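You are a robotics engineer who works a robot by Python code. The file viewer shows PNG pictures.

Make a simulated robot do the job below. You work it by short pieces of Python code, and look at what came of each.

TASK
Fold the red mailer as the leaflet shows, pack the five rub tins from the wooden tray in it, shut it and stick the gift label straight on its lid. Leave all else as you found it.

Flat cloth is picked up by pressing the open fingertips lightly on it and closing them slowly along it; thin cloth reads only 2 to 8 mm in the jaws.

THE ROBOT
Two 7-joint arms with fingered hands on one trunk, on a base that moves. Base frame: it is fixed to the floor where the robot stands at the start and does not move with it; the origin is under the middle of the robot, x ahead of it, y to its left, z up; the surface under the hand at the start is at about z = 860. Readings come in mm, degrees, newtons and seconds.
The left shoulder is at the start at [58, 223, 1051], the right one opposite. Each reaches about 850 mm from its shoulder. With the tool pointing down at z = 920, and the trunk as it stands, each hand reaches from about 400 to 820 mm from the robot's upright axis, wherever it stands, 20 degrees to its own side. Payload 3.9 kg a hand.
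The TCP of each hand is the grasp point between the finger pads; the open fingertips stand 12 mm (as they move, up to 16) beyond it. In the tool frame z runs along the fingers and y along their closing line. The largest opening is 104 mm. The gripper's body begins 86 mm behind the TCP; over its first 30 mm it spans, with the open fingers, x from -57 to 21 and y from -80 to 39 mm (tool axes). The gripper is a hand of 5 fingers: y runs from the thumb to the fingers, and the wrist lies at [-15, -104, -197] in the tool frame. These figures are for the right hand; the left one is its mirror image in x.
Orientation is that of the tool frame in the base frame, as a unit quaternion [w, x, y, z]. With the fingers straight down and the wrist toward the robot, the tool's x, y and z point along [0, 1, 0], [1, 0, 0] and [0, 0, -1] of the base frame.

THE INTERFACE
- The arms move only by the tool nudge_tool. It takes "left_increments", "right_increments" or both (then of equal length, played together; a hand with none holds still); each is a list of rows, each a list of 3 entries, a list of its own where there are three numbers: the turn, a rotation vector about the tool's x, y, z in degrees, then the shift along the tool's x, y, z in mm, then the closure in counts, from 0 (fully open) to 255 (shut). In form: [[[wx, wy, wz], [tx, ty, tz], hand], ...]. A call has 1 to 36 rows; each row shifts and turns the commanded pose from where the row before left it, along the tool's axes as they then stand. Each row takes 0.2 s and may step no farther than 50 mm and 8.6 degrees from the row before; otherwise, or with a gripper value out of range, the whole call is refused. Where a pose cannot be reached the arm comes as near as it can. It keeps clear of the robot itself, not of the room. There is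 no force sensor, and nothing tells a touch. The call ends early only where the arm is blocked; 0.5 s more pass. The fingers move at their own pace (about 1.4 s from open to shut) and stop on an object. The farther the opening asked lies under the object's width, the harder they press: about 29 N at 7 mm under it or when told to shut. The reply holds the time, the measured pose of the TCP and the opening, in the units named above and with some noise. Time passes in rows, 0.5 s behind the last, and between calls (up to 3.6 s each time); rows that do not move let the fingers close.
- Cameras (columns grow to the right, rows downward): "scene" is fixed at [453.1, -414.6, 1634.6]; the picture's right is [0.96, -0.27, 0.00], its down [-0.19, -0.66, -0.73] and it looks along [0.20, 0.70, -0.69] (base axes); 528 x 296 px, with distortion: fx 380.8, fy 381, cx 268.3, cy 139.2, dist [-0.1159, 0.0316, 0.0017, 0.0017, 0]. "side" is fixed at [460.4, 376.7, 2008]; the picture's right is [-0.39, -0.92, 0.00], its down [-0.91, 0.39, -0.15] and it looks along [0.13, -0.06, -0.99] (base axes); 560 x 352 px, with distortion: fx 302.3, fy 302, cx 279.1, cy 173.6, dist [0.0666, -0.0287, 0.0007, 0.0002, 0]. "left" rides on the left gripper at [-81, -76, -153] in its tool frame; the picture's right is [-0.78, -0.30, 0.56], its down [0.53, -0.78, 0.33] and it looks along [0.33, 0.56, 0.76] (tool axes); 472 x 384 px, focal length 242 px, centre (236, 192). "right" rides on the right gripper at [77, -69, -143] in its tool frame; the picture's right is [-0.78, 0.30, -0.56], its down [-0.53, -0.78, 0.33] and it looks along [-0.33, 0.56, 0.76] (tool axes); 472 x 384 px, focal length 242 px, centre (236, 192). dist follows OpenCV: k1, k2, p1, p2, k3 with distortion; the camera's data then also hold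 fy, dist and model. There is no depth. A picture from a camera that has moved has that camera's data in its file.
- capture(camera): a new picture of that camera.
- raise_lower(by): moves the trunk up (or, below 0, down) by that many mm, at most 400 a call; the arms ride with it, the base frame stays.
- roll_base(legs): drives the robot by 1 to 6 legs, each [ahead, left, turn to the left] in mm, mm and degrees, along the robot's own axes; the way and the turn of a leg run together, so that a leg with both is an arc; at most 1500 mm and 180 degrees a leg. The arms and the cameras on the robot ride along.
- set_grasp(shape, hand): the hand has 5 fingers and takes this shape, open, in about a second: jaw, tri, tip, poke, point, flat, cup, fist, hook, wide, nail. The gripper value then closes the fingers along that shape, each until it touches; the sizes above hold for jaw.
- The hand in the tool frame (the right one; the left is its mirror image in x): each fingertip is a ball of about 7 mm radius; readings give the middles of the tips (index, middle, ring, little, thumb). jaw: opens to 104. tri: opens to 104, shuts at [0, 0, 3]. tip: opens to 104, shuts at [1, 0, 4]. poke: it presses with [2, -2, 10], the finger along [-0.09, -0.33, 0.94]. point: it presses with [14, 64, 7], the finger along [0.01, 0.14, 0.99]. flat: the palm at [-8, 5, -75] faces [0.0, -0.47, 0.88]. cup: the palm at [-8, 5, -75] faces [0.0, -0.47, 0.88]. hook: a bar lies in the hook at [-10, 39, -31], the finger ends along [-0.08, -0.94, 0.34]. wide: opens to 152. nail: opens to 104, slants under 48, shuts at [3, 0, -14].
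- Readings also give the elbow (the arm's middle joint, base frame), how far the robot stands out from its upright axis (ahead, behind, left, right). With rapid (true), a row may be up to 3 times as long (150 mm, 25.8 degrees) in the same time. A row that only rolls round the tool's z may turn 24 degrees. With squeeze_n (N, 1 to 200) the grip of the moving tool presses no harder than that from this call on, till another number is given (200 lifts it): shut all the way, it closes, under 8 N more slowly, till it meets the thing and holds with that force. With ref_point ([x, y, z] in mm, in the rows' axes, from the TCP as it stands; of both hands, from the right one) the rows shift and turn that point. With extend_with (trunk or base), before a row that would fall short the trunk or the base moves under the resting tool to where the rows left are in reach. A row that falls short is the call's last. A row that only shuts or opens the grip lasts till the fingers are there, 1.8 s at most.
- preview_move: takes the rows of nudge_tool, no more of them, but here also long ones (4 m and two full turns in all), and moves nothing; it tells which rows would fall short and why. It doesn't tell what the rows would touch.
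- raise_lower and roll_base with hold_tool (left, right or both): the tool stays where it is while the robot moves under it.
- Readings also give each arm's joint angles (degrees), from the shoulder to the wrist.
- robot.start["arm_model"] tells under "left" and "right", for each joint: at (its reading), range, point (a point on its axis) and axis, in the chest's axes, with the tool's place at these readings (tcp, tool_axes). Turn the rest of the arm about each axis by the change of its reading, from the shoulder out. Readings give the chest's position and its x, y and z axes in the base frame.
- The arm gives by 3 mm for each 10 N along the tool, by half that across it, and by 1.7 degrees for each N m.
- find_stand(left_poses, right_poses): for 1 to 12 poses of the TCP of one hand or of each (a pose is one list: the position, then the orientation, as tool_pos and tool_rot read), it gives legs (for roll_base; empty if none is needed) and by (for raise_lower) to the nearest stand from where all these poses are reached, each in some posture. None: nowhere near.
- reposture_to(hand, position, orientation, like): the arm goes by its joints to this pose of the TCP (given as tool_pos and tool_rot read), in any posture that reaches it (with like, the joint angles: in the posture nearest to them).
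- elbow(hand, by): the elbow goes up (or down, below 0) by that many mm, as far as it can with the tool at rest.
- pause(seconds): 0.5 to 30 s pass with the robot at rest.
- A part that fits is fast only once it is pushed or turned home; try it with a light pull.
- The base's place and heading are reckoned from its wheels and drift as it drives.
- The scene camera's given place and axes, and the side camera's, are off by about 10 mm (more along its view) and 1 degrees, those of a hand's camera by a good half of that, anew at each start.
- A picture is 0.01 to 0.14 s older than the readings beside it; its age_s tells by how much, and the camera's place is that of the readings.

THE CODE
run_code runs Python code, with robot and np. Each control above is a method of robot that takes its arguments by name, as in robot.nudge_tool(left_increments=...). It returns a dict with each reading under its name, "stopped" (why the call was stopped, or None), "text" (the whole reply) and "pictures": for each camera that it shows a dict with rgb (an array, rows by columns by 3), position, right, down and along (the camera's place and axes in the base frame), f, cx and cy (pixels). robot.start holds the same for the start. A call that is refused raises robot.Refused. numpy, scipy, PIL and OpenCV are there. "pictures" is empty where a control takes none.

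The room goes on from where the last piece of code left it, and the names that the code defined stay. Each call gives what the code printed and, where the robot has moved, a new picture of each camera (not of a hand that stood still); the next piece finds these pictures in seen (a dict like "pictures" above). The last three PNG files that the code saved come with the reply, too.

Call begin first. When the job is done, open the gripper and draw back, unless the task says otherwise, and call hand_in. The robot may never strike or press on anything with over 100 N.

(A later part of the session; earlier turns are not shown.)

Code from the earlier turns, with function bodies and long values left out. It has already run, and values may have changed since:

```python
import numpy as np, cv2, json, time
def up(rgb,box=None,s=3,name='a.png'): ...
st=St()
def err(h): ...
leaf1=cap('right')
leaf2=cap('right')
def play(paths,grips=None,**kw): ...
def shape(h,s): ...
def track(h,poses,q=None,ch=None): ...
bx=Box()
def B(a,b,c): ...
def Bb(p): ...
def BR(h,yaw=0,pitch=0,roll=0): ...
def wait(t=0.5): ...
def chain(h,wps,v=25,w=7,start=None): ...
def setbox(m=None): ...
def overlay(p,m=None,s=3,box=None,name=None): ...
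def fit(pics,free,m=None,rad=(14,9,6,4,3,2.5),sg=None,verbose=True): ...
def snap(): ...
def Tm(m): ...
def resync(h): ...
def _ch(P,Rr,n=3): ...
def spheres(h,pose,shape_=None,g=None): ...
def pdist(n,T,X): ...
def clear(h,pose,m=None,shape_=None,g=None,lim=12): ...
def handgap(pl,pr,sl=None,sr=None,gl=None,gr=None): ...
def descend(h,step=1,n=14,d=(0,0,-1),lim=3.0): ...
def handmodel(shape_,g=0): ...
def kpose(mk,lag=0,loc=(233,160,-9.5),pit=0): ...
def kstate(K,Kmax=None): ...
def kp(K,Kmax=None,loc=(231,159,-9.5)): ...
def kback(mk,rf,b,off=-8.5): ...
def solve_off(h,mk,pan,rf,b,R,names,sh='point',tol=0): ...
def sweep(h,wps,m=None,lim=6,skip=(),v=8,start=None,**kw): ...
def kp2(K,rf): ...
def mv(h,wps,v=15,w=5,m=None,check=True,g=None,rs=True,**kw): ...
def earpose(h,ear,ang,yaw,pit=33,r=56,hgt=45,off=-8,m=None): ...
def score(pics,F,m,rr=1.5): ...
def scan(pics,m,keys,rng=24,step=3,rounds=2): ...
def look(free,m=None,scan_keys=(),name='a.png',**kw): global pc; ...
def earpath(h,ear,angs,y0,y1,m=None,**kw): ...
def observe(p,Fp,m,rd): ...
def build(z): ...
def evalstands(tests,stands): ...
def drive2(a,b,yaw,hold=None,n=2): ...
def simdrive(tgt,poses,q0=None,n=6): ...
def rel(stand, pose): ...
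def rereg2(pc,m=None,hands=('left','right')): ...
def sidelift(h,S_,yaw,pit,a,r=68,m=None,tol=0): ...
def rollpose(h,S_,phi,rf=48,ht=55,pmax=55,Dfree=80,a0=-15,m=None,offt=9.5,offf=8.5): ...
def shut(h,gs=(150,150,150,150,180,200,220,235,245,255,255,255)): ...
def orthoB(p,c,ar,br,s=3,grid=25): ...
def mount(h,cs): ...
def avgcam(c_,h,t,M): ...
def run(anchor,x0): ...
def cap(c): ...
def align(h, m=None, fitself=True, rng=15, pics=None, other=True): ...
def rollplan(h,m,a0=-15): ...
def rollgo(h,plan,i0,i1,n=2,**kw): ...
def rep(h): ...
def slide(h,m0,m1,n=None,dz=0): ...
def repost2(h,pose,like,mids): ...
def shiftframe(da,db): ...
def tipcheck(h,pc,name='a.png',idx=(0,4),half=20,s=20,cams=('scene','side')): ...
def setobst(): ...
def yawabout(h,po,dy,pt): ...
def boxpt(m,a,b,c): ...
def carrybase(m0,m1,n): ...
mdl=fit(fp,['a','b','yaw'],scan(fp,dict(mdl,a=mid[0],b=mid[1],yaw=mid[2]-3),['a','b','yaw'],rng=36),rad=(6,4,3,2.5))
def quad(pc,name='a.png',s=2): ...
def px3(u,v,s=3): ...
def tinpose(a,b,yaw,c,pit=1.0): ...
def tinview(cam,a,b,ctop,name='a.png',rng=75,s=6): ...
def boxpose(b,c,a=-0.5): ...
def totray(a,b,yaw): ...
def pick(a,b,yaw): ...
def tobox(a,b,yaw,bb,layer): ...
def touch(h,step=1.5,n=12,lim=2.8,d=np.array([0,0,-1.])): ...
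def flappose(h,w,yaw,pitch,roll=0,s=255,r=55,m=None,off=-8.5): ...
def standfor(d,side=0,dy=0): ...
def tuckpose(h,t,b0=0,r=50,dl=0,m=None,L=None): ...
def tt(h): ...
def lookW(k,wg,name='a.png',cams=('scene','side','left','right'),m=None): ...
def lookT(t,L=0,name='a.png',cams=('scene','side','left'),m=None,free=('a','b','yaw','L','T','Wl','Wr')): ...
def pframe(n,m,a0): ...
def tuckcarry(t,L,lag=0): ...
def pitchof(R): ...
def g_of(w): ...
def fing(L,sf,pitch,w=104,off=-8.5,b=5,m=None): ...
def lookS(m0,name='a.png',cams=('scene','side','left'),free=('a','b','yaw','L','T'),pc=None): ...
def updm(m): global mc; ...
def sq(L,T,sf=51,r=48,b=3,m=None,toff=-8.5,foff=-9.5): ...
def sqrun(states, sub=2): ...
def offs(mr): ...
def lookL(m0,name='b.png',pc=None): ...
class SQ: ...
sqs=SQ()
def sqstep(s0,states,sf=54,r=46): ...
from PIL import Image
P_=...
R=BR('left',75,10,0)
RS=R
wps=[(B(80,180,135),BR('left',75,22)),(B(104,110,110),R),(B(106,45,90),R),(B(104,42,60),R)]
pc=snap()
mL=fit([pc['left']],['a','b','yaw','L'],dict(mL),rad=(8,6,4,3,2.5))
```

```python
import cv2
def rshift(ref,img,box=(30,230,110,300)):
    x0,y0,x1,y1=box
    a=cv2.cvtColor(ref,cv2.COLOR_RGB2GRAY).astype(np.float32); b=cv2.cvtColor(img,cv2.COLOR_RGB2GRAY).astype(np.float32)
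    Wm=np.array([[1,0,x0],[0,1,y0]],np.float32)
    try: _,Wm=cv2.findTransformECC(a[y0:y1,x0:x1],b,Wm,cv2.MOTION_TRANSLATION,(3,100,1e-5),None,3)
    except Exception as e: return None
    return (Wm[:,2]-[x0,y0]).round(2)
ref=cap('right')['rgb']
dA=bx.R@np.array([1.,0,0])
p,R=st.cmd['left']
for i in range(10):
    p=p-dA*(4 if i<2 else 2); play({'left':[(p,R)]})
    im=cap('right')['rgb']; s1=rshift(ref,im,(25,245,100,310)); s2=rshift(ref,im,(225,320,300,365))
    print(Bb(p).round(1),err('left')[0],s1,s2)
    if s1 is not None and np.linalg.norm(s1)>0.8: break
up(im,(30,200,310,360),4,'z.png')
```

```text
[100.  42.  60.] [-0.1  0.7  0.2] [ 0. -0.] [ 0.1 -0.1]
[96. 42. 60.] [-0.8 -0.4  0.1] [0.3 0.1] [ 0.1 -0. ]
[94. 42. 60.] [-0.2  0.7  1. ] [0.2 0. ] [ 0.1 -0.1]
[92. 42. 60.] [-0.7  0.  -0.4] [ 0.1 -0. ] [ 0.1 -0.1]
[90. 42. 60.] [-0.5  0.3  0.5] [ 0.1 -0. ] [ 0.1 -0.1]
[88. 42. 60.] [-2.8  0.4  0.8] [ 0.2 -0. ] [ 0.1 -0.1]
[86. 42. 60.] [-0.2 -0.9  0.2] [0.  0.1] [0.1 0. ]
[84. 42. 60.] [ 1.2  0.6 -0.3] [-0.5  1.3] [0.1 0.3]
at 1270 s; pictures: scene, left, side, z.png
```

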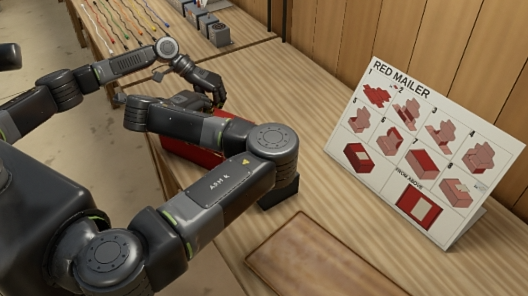

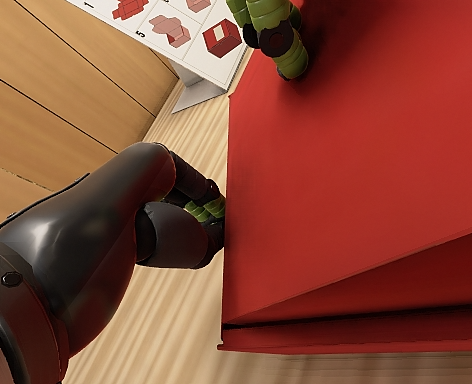

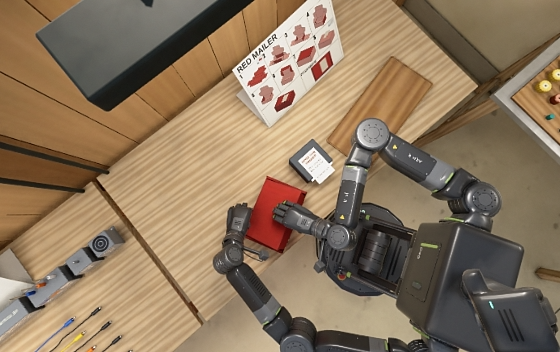

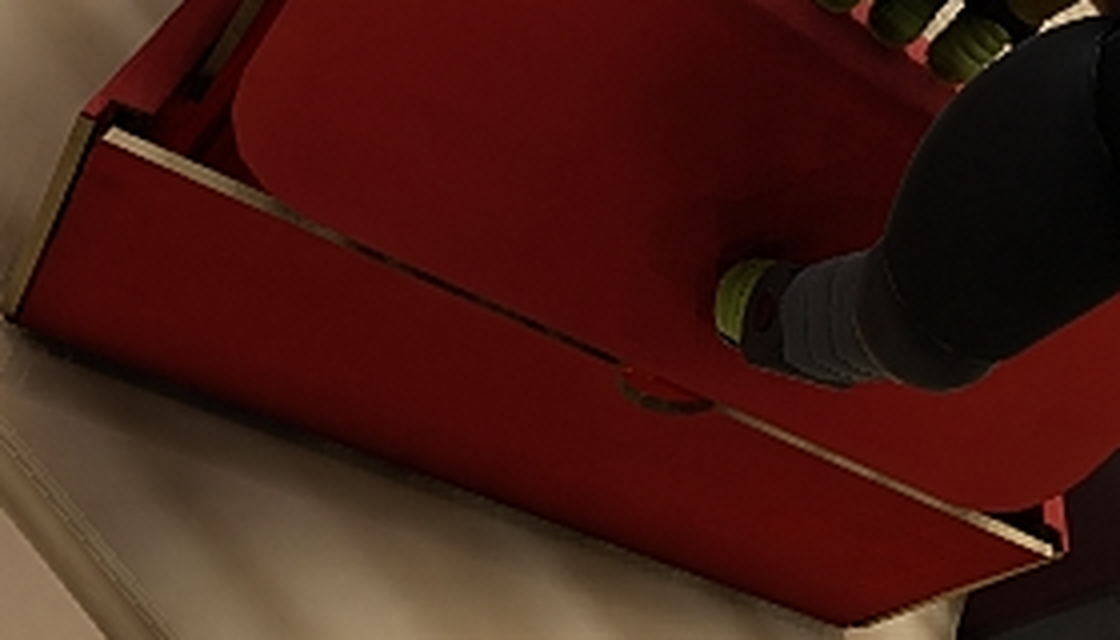

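```python
h='right'; rep('right'); print(tt('right'))
p,R=st.cmd['right']
play({'right':[(p+[0,0,1.5],R),(p+[0,0,3]+dA*1,R),(p+[0,0,3.5]+dA*2.5,R),(p+[0,0,3.5]+dA*4,R)]})
rep('right'); print(tt('right'))
im=cap('right')['rgb']; up(im,(30,200,310,360),4,'z.png')
```

```text
right err [-0.9 -1.5  2.5] w 57.6 tips [[-10.6, 11.2, 140.1], [-10.2, -6.0, 140.3], [-79.5, 5.0, 116.7]]
[[  6.3  35.6   4.2]
 [-10.9  36.1   4.1]
 [-27.4  32.1   0.2]
 [-42.8  32.4 -11.7]
 [ -0.2 -37.1   2.7]]
right err [-2.  -0.7  0.4] w 58.3 tips [[-7.8, 11.9, 141.4], [-7.3, -5.3, 141.7], [-76.8, 6.4, 117.8]]
[[  6.3  35.4   4.2]
 [-10.9  36.1   4.1]
 [-26.7  36.3   0.1]
 [-42.8  38.4 -11.6]
 [  0.4 -37.5   2.9]]
at 1271 s; pictures: scene, right, side, z.png
```

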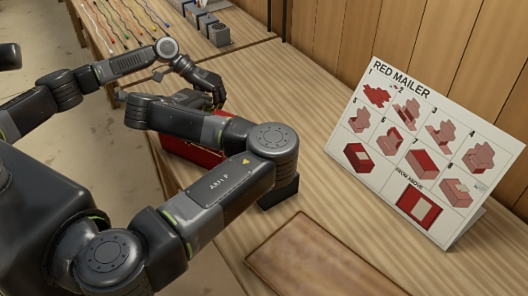

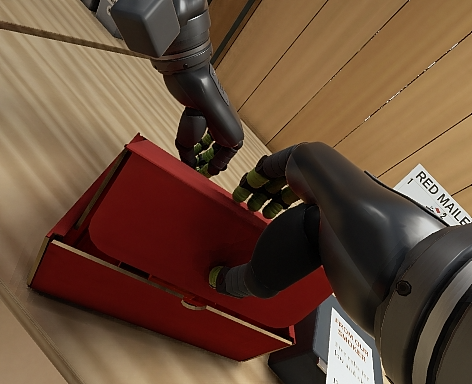

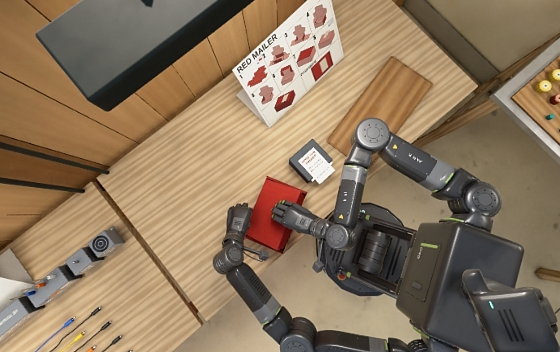

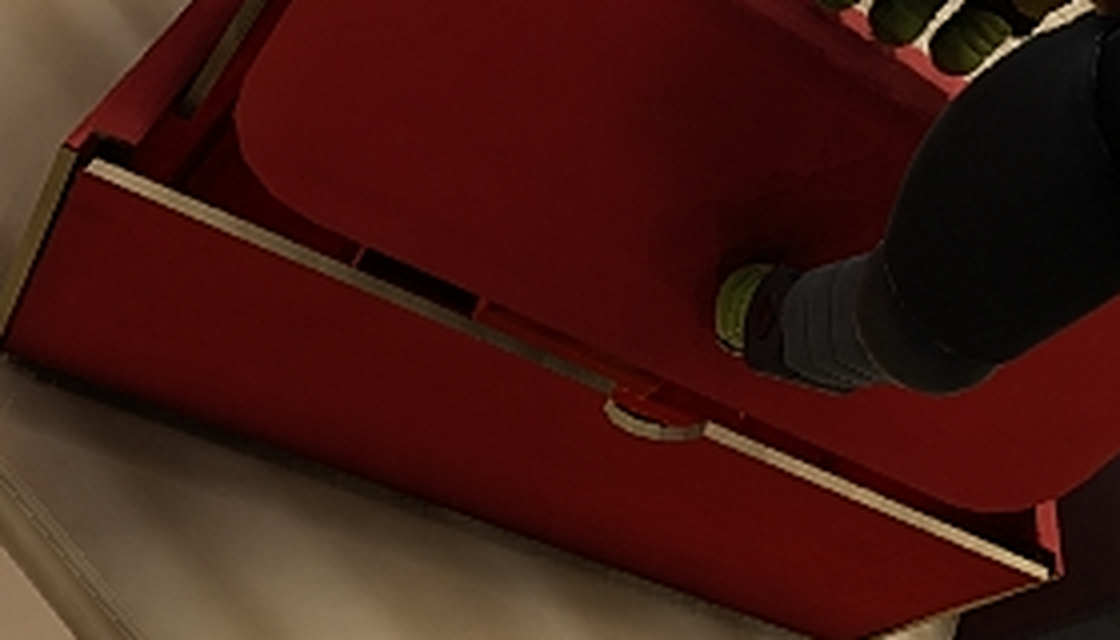

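```python
p,R=st.cmd['right']
ims=[]
for d in [(-2.5,0.5),(-5,0.7),(-7.5,0.7)]:
    play({'right':[(p+[0,0,d[0]]+dA*d[1],R)]}); rep('right'); ims.append(cap('right')['rgb'][210:370,20:300])
Image.fromarray(np.vstack(ims)).resize((280*3,480*3),Image.LANCZOS).save('z.png')
```

```text
right err [-0.9 -1.1  0.6] w 58.2 tips [[-6.2, 11.5, 139.1], [-5.6, -5.7, 139.4], [-75.2, 5.9, 115.5]]
right err [-2.2 -1.5  0.5] w 57.6 tips [[-7.3, 11.2, 136.5], [-6.7, -6.0, 136.8], [-75.4, 6.0, 112.2]]
right err [-1.7 -0.2  1.1] w 59.6 tips [[-6.8, 12.4, 134.6], [-6.3, -4.8, 134.9], [-75.4, 6.2, 110.2]]
at 1273 s; pictures: scene, right, side, z.png
```

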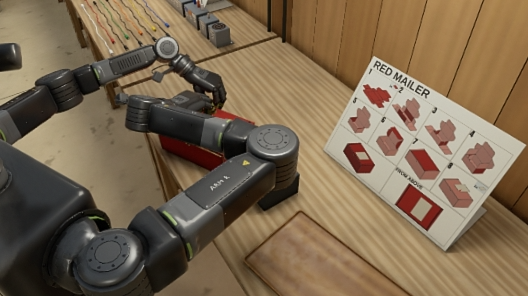

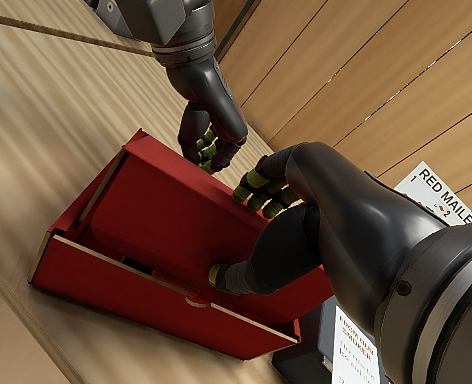

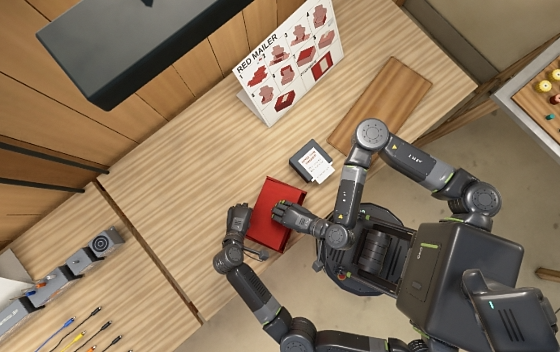

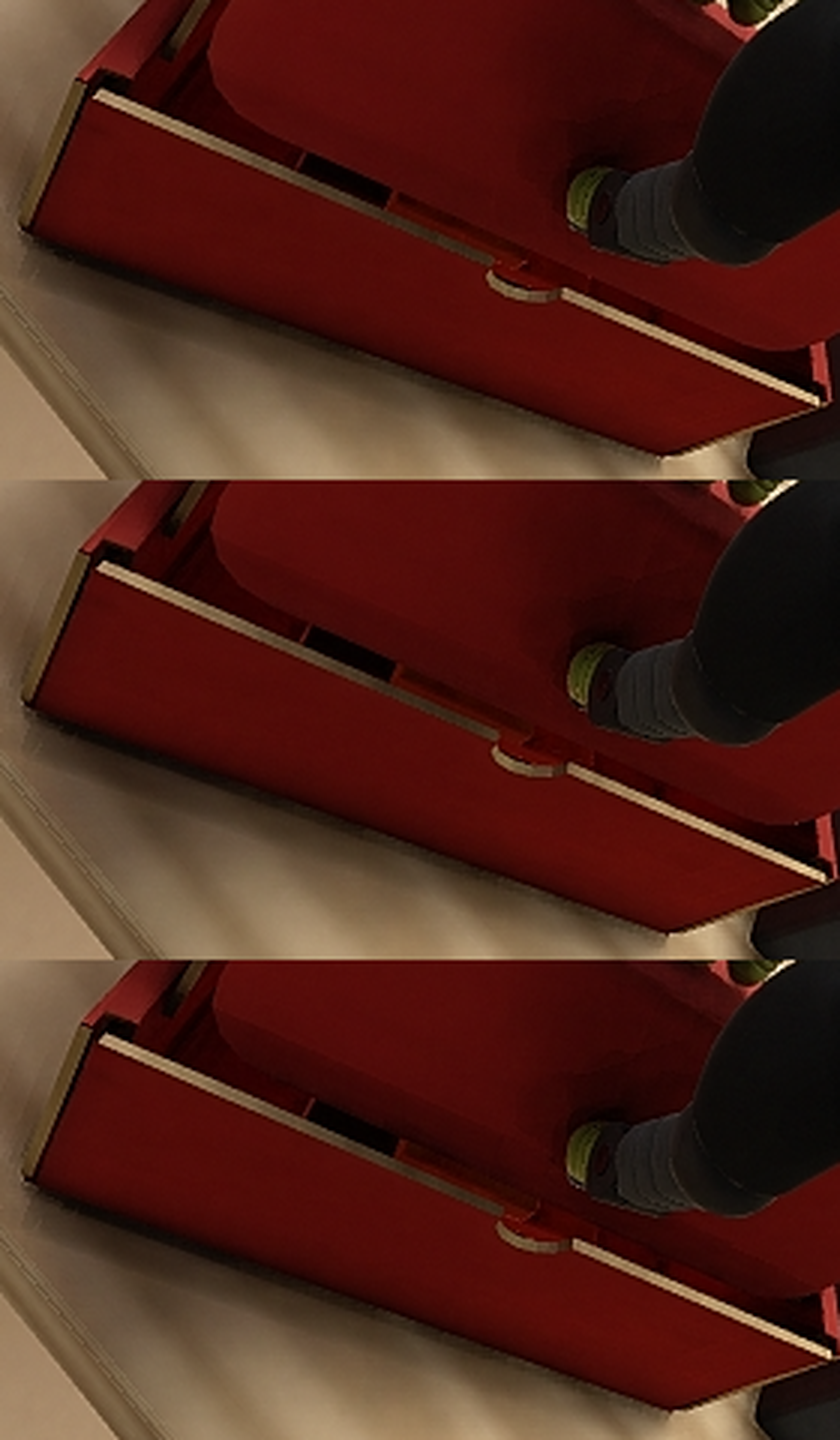

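```python
p,R=st.cmd['right']
ims=[]
for d in [(-3,-2.5),(-6,-5),(-9,-7.5)]:
    play({'right':[(p+[0,0,d[0]]+dA*d[1],R)]}); rep('right'); ims.append(cap('right')['rgb'][200:360,30:310])
Image.fromarray(np.vstack(ims)).resize((280*3,480*3),Image.LANCZOS).save('z.png')
```

```text
right err [-1.6 -1.7  2.1] w 57.8 tips [[-7.2, 11.2, 134.7], [-7.6, -5.8, 133.5], [-77.0, 4.4, 109.7]]
right err [-1.4 -1.7  1.4] w 57.7 tips [[-10.6, 10.8, 129.5], [-9.9, -5.9, 129.9], [-80.6, 5.6, 105.0]]
right err [-0.4 -0.7  0.5] w 57.4 tips [[-13.4, 11.9, 125.0], [-11.4, -4.8, 126.0], [-81.2, 6.2, 101.2]]
at 1276 s; pictures: scene, right, side, z.png
```

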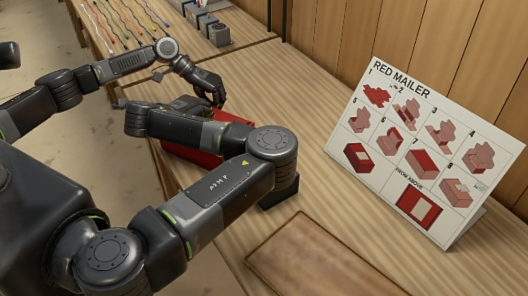

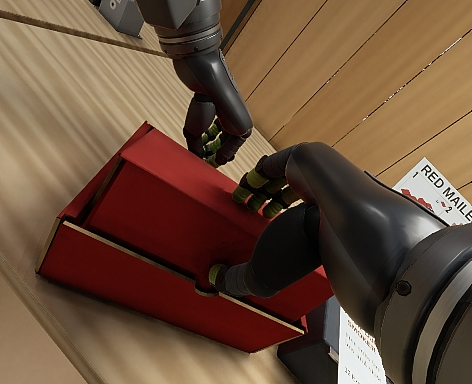

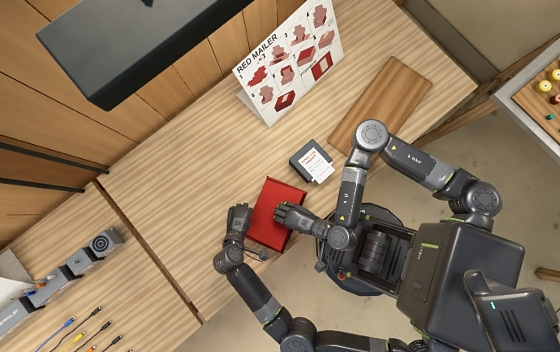

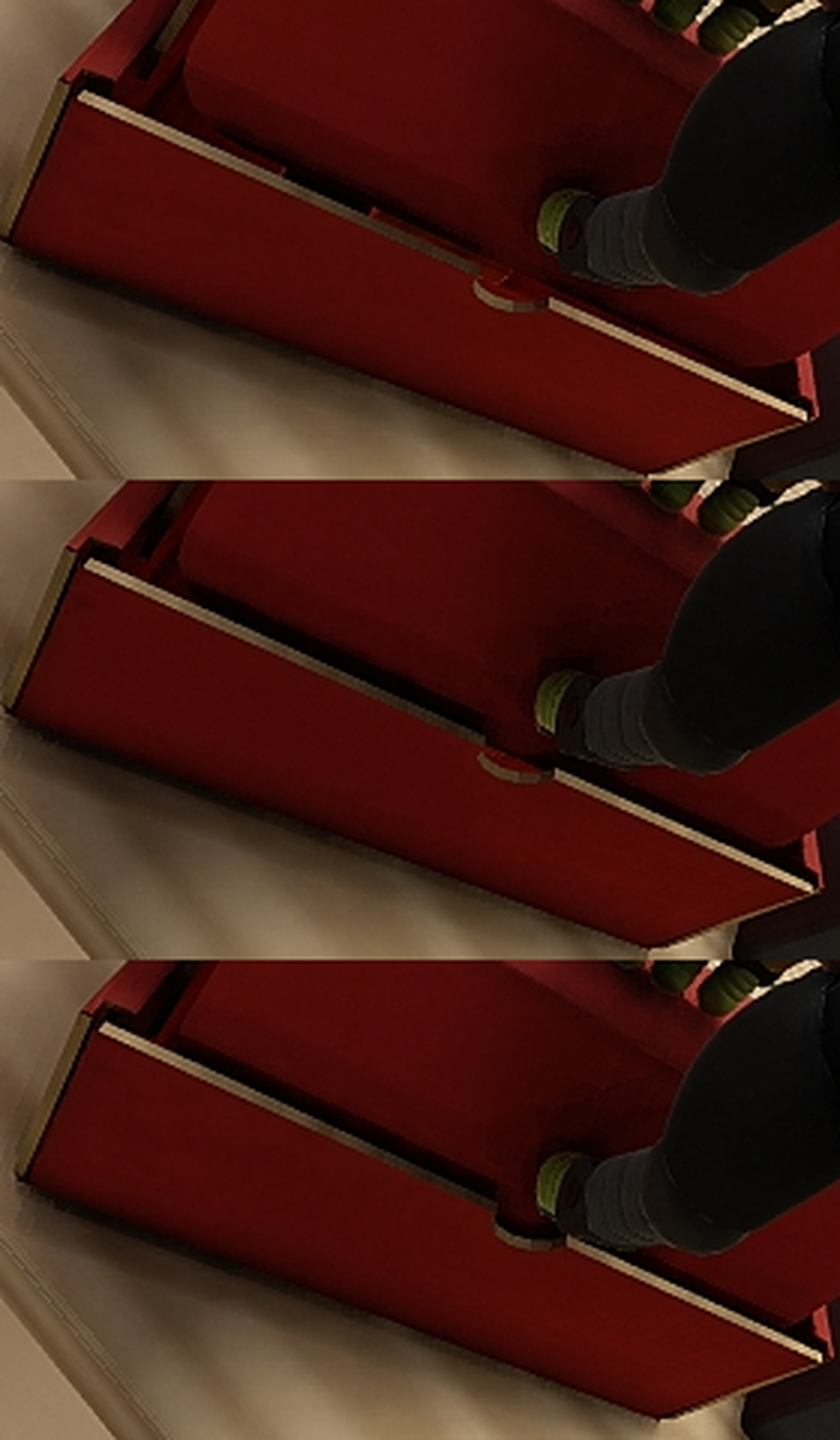

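```python
h='right'
p,R=st.cmd[h]; w0=57.5
Pf=p+R@np.array([0,w0/2+7,3.7]); pit0=pitchof(R); print(Bb(Pf),pit0)
def fpose(Pf,pit,w):
    R_=BR('right',0,pit); return (Pf-R_@np.array([0,w/2+7,3.7]),R_)
from scipy.spatial.transform import Rotation as Rot
print('rot diff',np.degrees(Rot.from_matrix(BR('right',0,pit0)@R.T).as_rotvec()))
P_=[];G_=[]
steps=[(20,57.5,-2,-1),(18,62,-3,-2),(16,67,-3,-3),(14,72,-3,-3),(12,77,-3,-3)]
for pit,w,da,dc in steps:
    po=fpose(Pf+dA*da+[0,0,dc],pit,w); g=g_of(w) if w>58 else st.grip[h]
    P_+=[po,po]; G_+=[G_[-1] if G_ else st.grip[h],g]
print(G_,track(h,P_))
play({h:P_},{h:G_}); rep(h); sqs.w=77; PF=Pf+dA*-3+[0,0,-3]
```

```text
[-12.5   6.3 125.2] 20.154577790038132
rot diff [-0.   0.   0.3]
[114, 114, 114, 103, 103, 91, 91, 78, 78, 66] (np.float64(0.009162769043381659), 18.40527058890308, array([100.1,  16.3, -99.5, 113.2,  45.2, -90. , 102.6]))
right err [-1.5 -0.8 -0.4] w 76.8 tips [[-16.4, 11.5, 121.2], [-16.8, -5.6, 121.9], [-106.7, 5.4, 102.6]]
at 1279 s; pictures: scene, right, side
```

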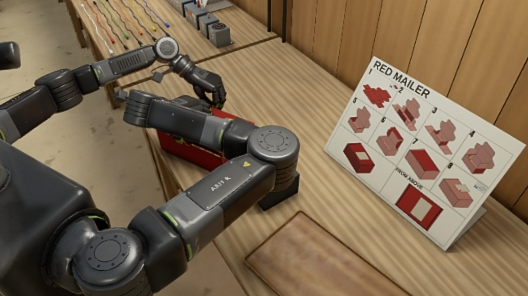

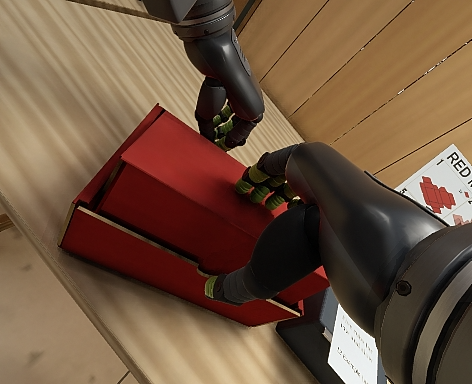

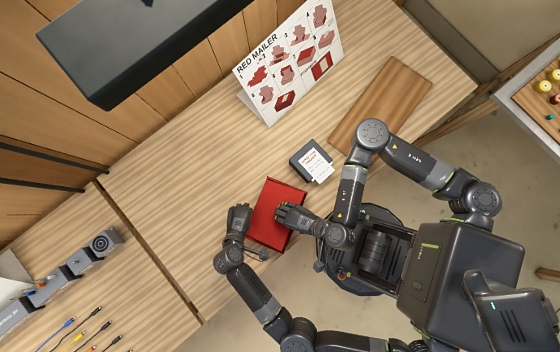

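```python
R=RS
wps=[(B(96,42,60),R),(B(104,45,90),R),(B(104,110,110),R),(B(80,180,135),BR('left',75,22)),(B(10,200,110),BR('left',80,42))]
mv('left',wps,v=14,w=4)
pc=snap()
m=scan([pc['left']],dict(mdl,L=72,T=101),['a','b','L'],rng=12,step=2,rounds=2)
mL=fit([pc['left']],['a','b','yaw','L','T'],m,rad=(6,4,3,2.5))
overlay(pc['left'],mL,s=5,box=(200,100,420,330),name='b.png')
```

```text
left err [-0.2  0.7 -0.2] [-0.1  0.1  0.1] j [ 59.  44. -46.  63. 137. -75. -82.]
fit {'a': -9.1, 'b': -151.2, 'yaw': 27.3, 'L': 88.4, 'T': 93.7} n [361] med 0.72
at 1284 s; pictures: scene, left, side, b.png
```

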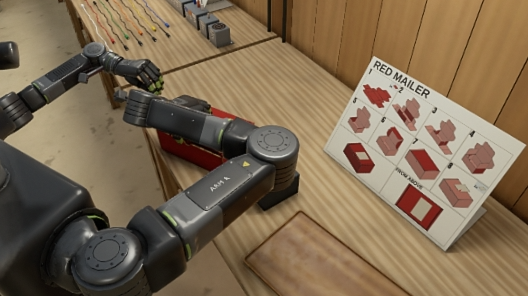

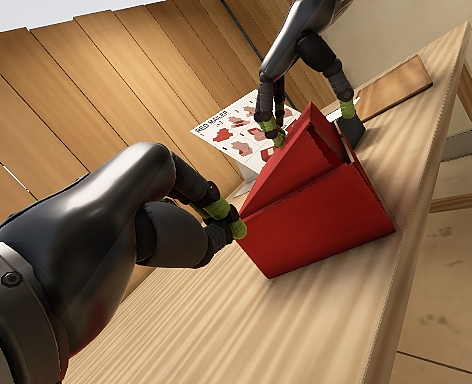

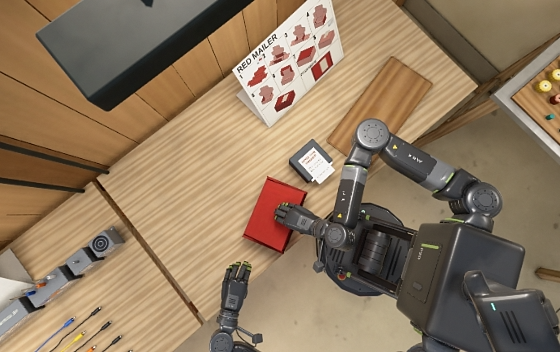

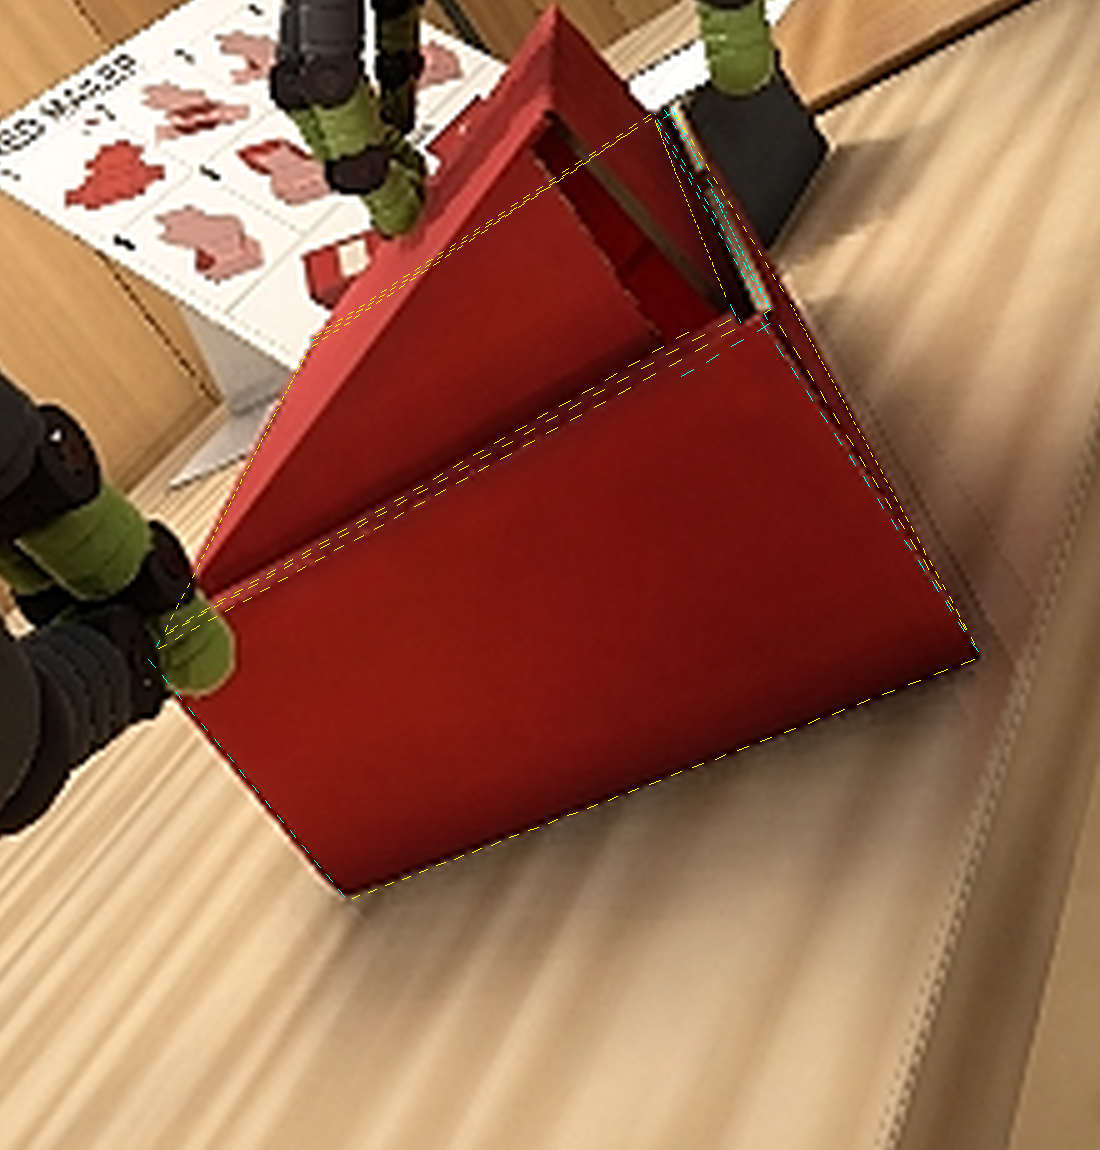

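```python
h='right'
for a_,c_ in [(-18,116),(-20,110),(-21.5,105),(-22.5,100),(-23,96)]:
    po=fpose(B(a_,6.3,c_),12,77); play({h:chain(h,[po],v=3,w=2)}); e=err(h)[0]; rep(h)
    if e[2]>3.5: break
pc=snap(); up(pc['left']['rgb'],(200,90,420,300),5,'b.png')
```

```text
right err [-0.5  0.6  2.3] w 77.4 tips [[-17.9, 12.8, 117.9], [-18.4, -4.3, 118.6], [-108.1, 7.1, 98.9]]
right err [-0.2  1.2  0.9] w 77.4 tips [[-19.5, 13.4, 110.5], [-20.0, -3.7, 111.2], [-109.8, 7.7, 91.5]]
right err [-1.3  0.3  2.2] w 76.5 tips [[-22.2, 12.5, 106.8], [-23.7, -5.1, 107.4], [-112.4, 6.8, 87.9]]
right err [-2.   0.4  0.1] w 76.4 tips [[-23.9, 12.6, 99.6], [-24.2, -6.2, 98.7], [-114.2, 6.8, 80.8]]
right err [-1.8 -1.2  1.7] w 76.5 tips [[-24.2, 11.0, 97.1], [-25.6, -6.4, 97.8], [-114.5, 5.1, 78.5]]
at 1289 s; pictures: scene, right, side, b.png
```

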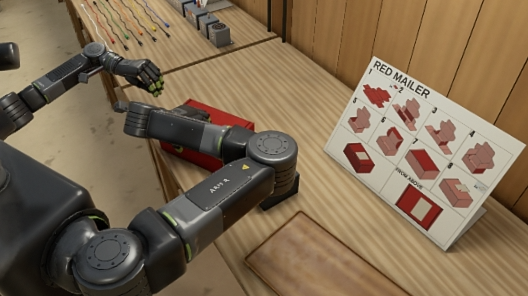

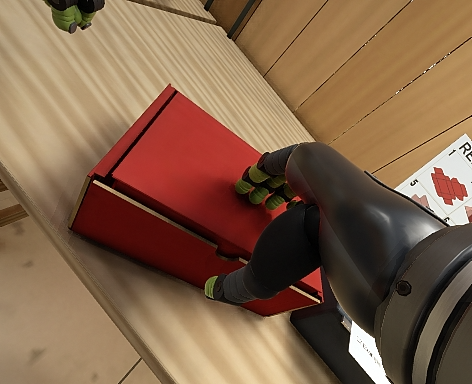

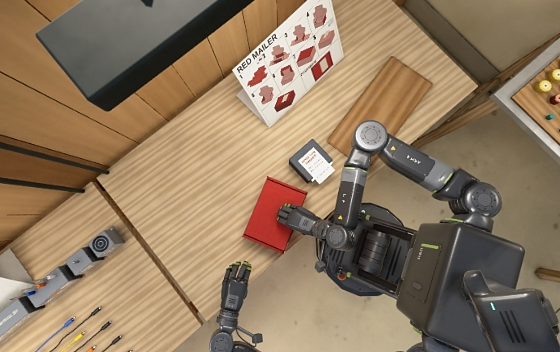

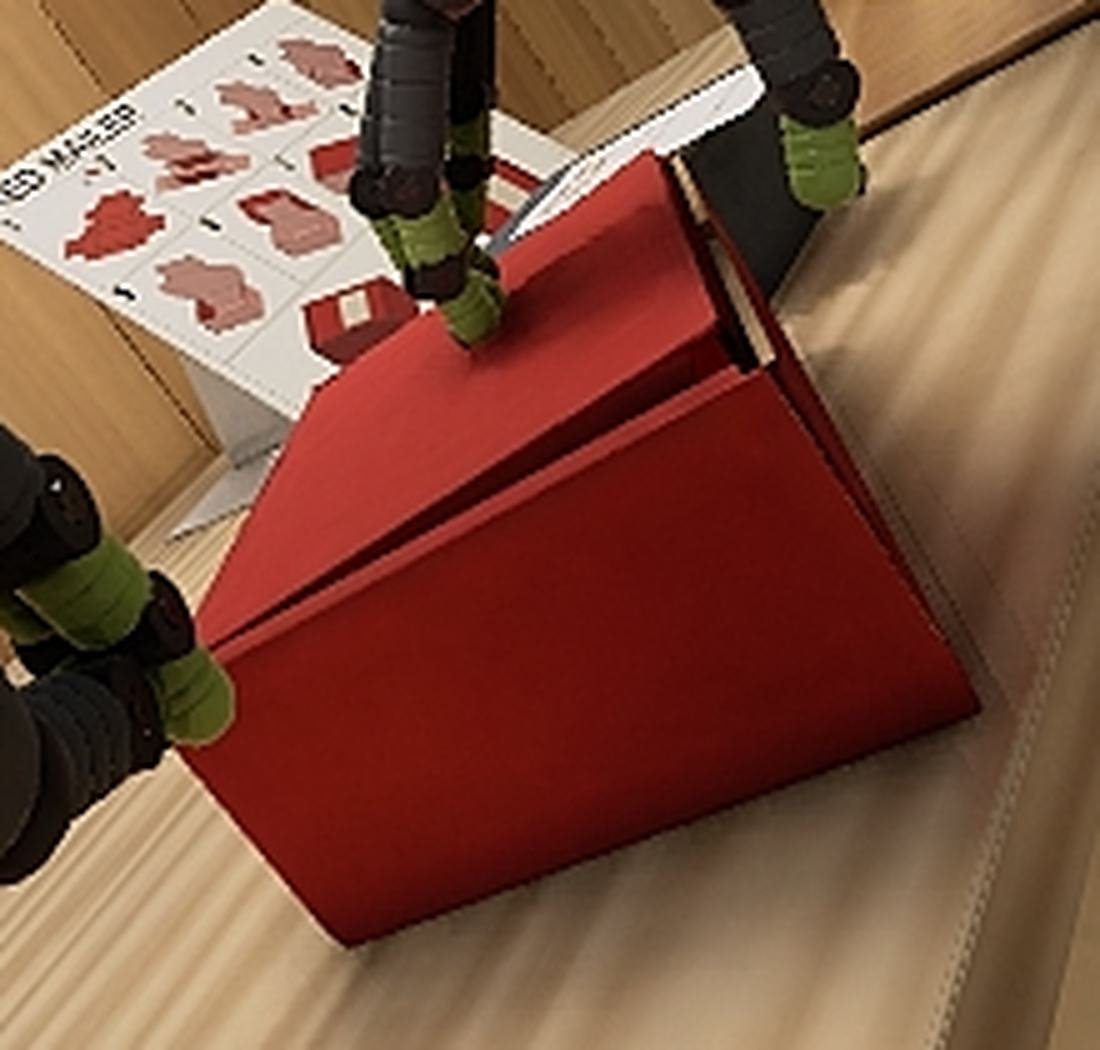

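```python
touch('right',step=1.5,n=6,lim=3.0); rep('right'); print(tt('right'))
pc=snap(); up(pc['left']['rgb'],(200,90,420,300),5,'b.png')
```

```text
[(90.7, 1.2), (89.2, 1.2), (87.7, 0.3), (86.2, 0.3), (84.7, 0.2), (83.2, 2.8)] rot err [ 0.  -0.2 -0.1]
right err [-1.2 -0.7  2.7] w 77.3 tips [[-23.6, 11.5, 89.2], [-23.6, -5.8, 89.3], [-113.9, 5.6, 70.4]]
[[  6.   46.    4.5]
 [-11.3  46.    4.4]
 [-27.   46.5  -0.3]
 [-42.5  45.8 -13.3]
 [  0.  -46.2   3.8]]
at 1294 s; pictures: scene, right, side, b.png
```

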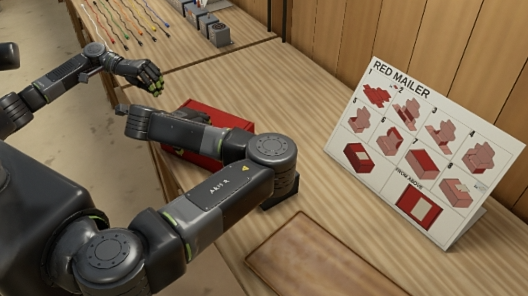

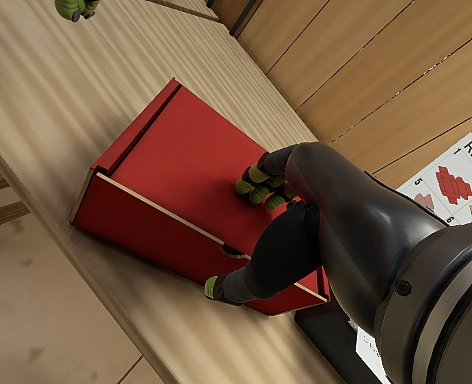

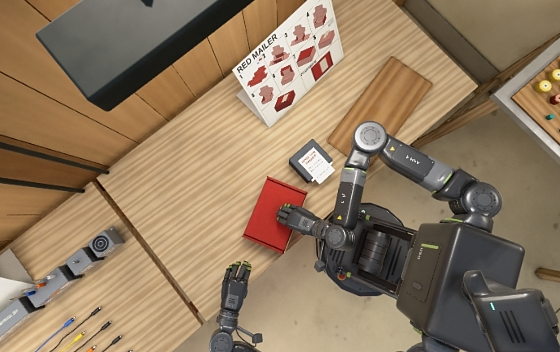

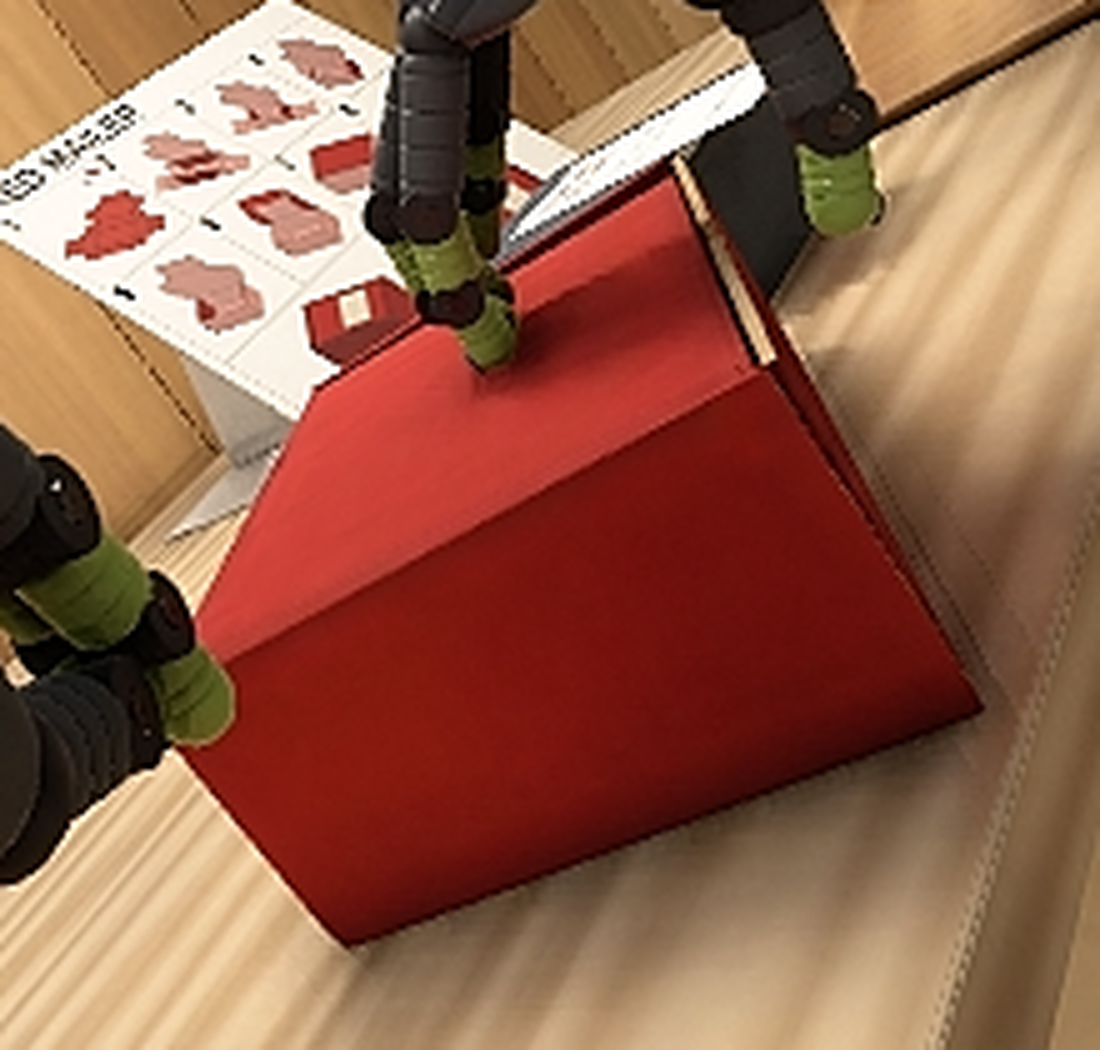

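```python
wait(1.0) if False else None
p,R=st.cmd['right']
play({'right':[(p,R)]*3+[(p+[0,0,d],R) for d in (2,4,6,8,11,14)]}); rep('right')
a1=cap('left')['rgb']; robot.pause(seconds=3); pc=snap()
Image.fromarray(np.hstack([a1[100:240,240:400],pc['left']['rgb'][100:240,240:400]])).resize((320*4,140*4),Image.LANCZOS).save('b.png')
```

```text
right err [-2.5 -0.9  0.9] w 76.5 tips [[-24.8, 11.4, 101.2], [-26.2, -5.3, 101.2], [-115.2, 5.4, 82.8]]
at 1299 s; pictures: scene, right, side, b.png
```

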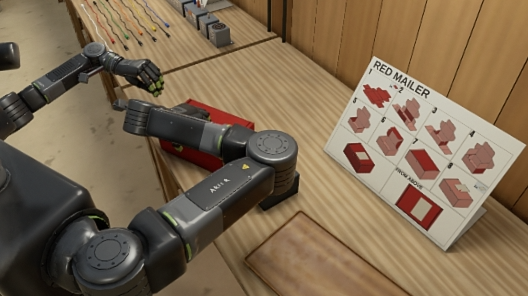

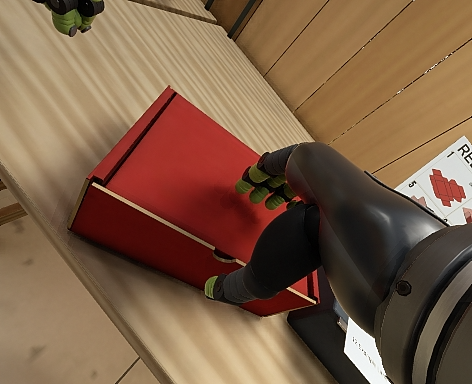

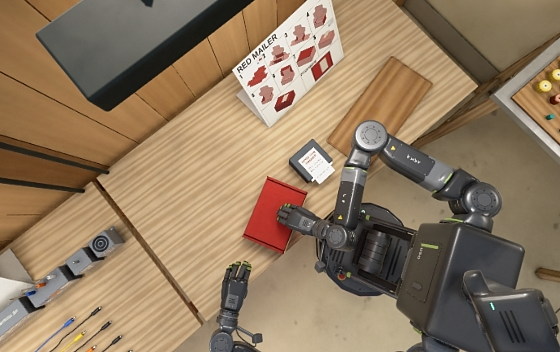

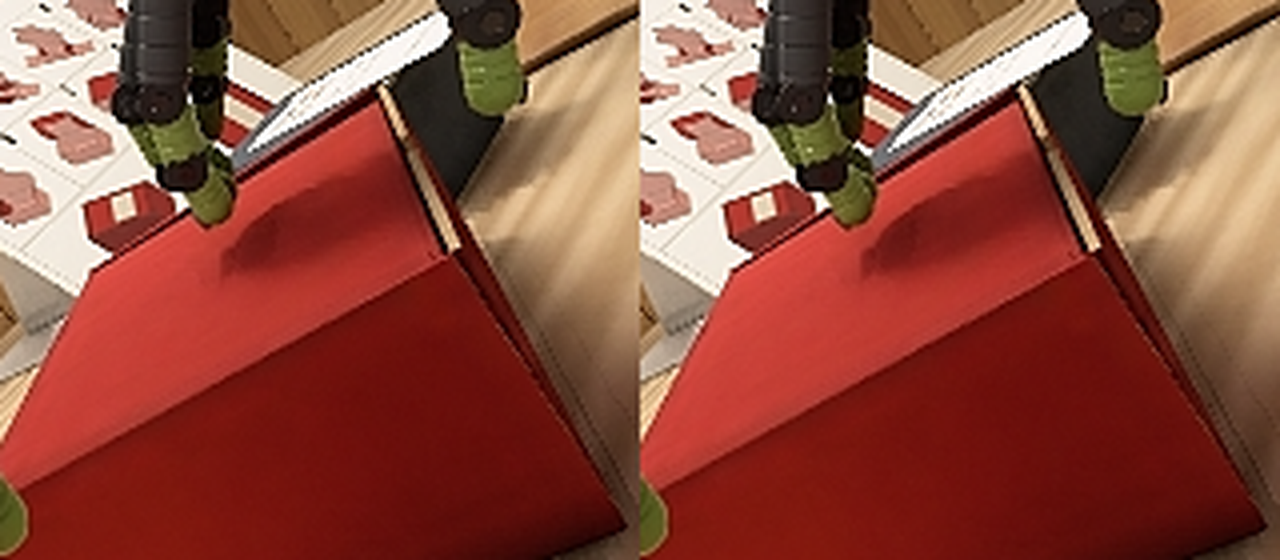

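```python
p,R=st.cmd['right']
mv('right',[(p+[0,0,70],R)],v=15,w=4)
pc=snap()
m=fit([pc[c] for c in ('scene','side','left')],['a','b','yaw','L'],dict(mdl,L=90.5,T=90,a=-6,b=-150,yaw=27),rad=(6,4,3,2.5))
mdl.update(m); setbox()
for nm,lf in (('leaf1',leaf1),('leaf2',leaf2)):
    print(type(lf), getattr(lf,'shape',None), lf.keys() if isinstance(lf,dict) else '')
    rgb=lf['rgb'] if isinstance(lf,dict) else lf
    Image.fromarray(rgb).resize((rgb.shape[1]*3,rgb.shape[0]*3),Image.LANCZOS).save(nm+'.png')
```

```text
right err [ 0.9 -0.4  0.7] [-0.3 -0.1 -0. ] j [  93.   17.  -82.  115.   44. -102.   92.]
fit {'a': -6.7, 'b': -153.4, 'yaw': 27.7, 'L': 91.6} n [160, 273, 396] med 0.74
<class 'dict'> None dict_keys(['position', 'right', 'down', 'along', 'f', 'cx', 'cy', 'age_s', 'rgb'])
<class 'dict'> None dict_keys(['position', 'right', 'down', 'along', 'f', 'cx', 'cy', 'age_s', 'rgb'])
at 1300 s; pictures: scene, right, side, leaf1.png, leaf2.png
```

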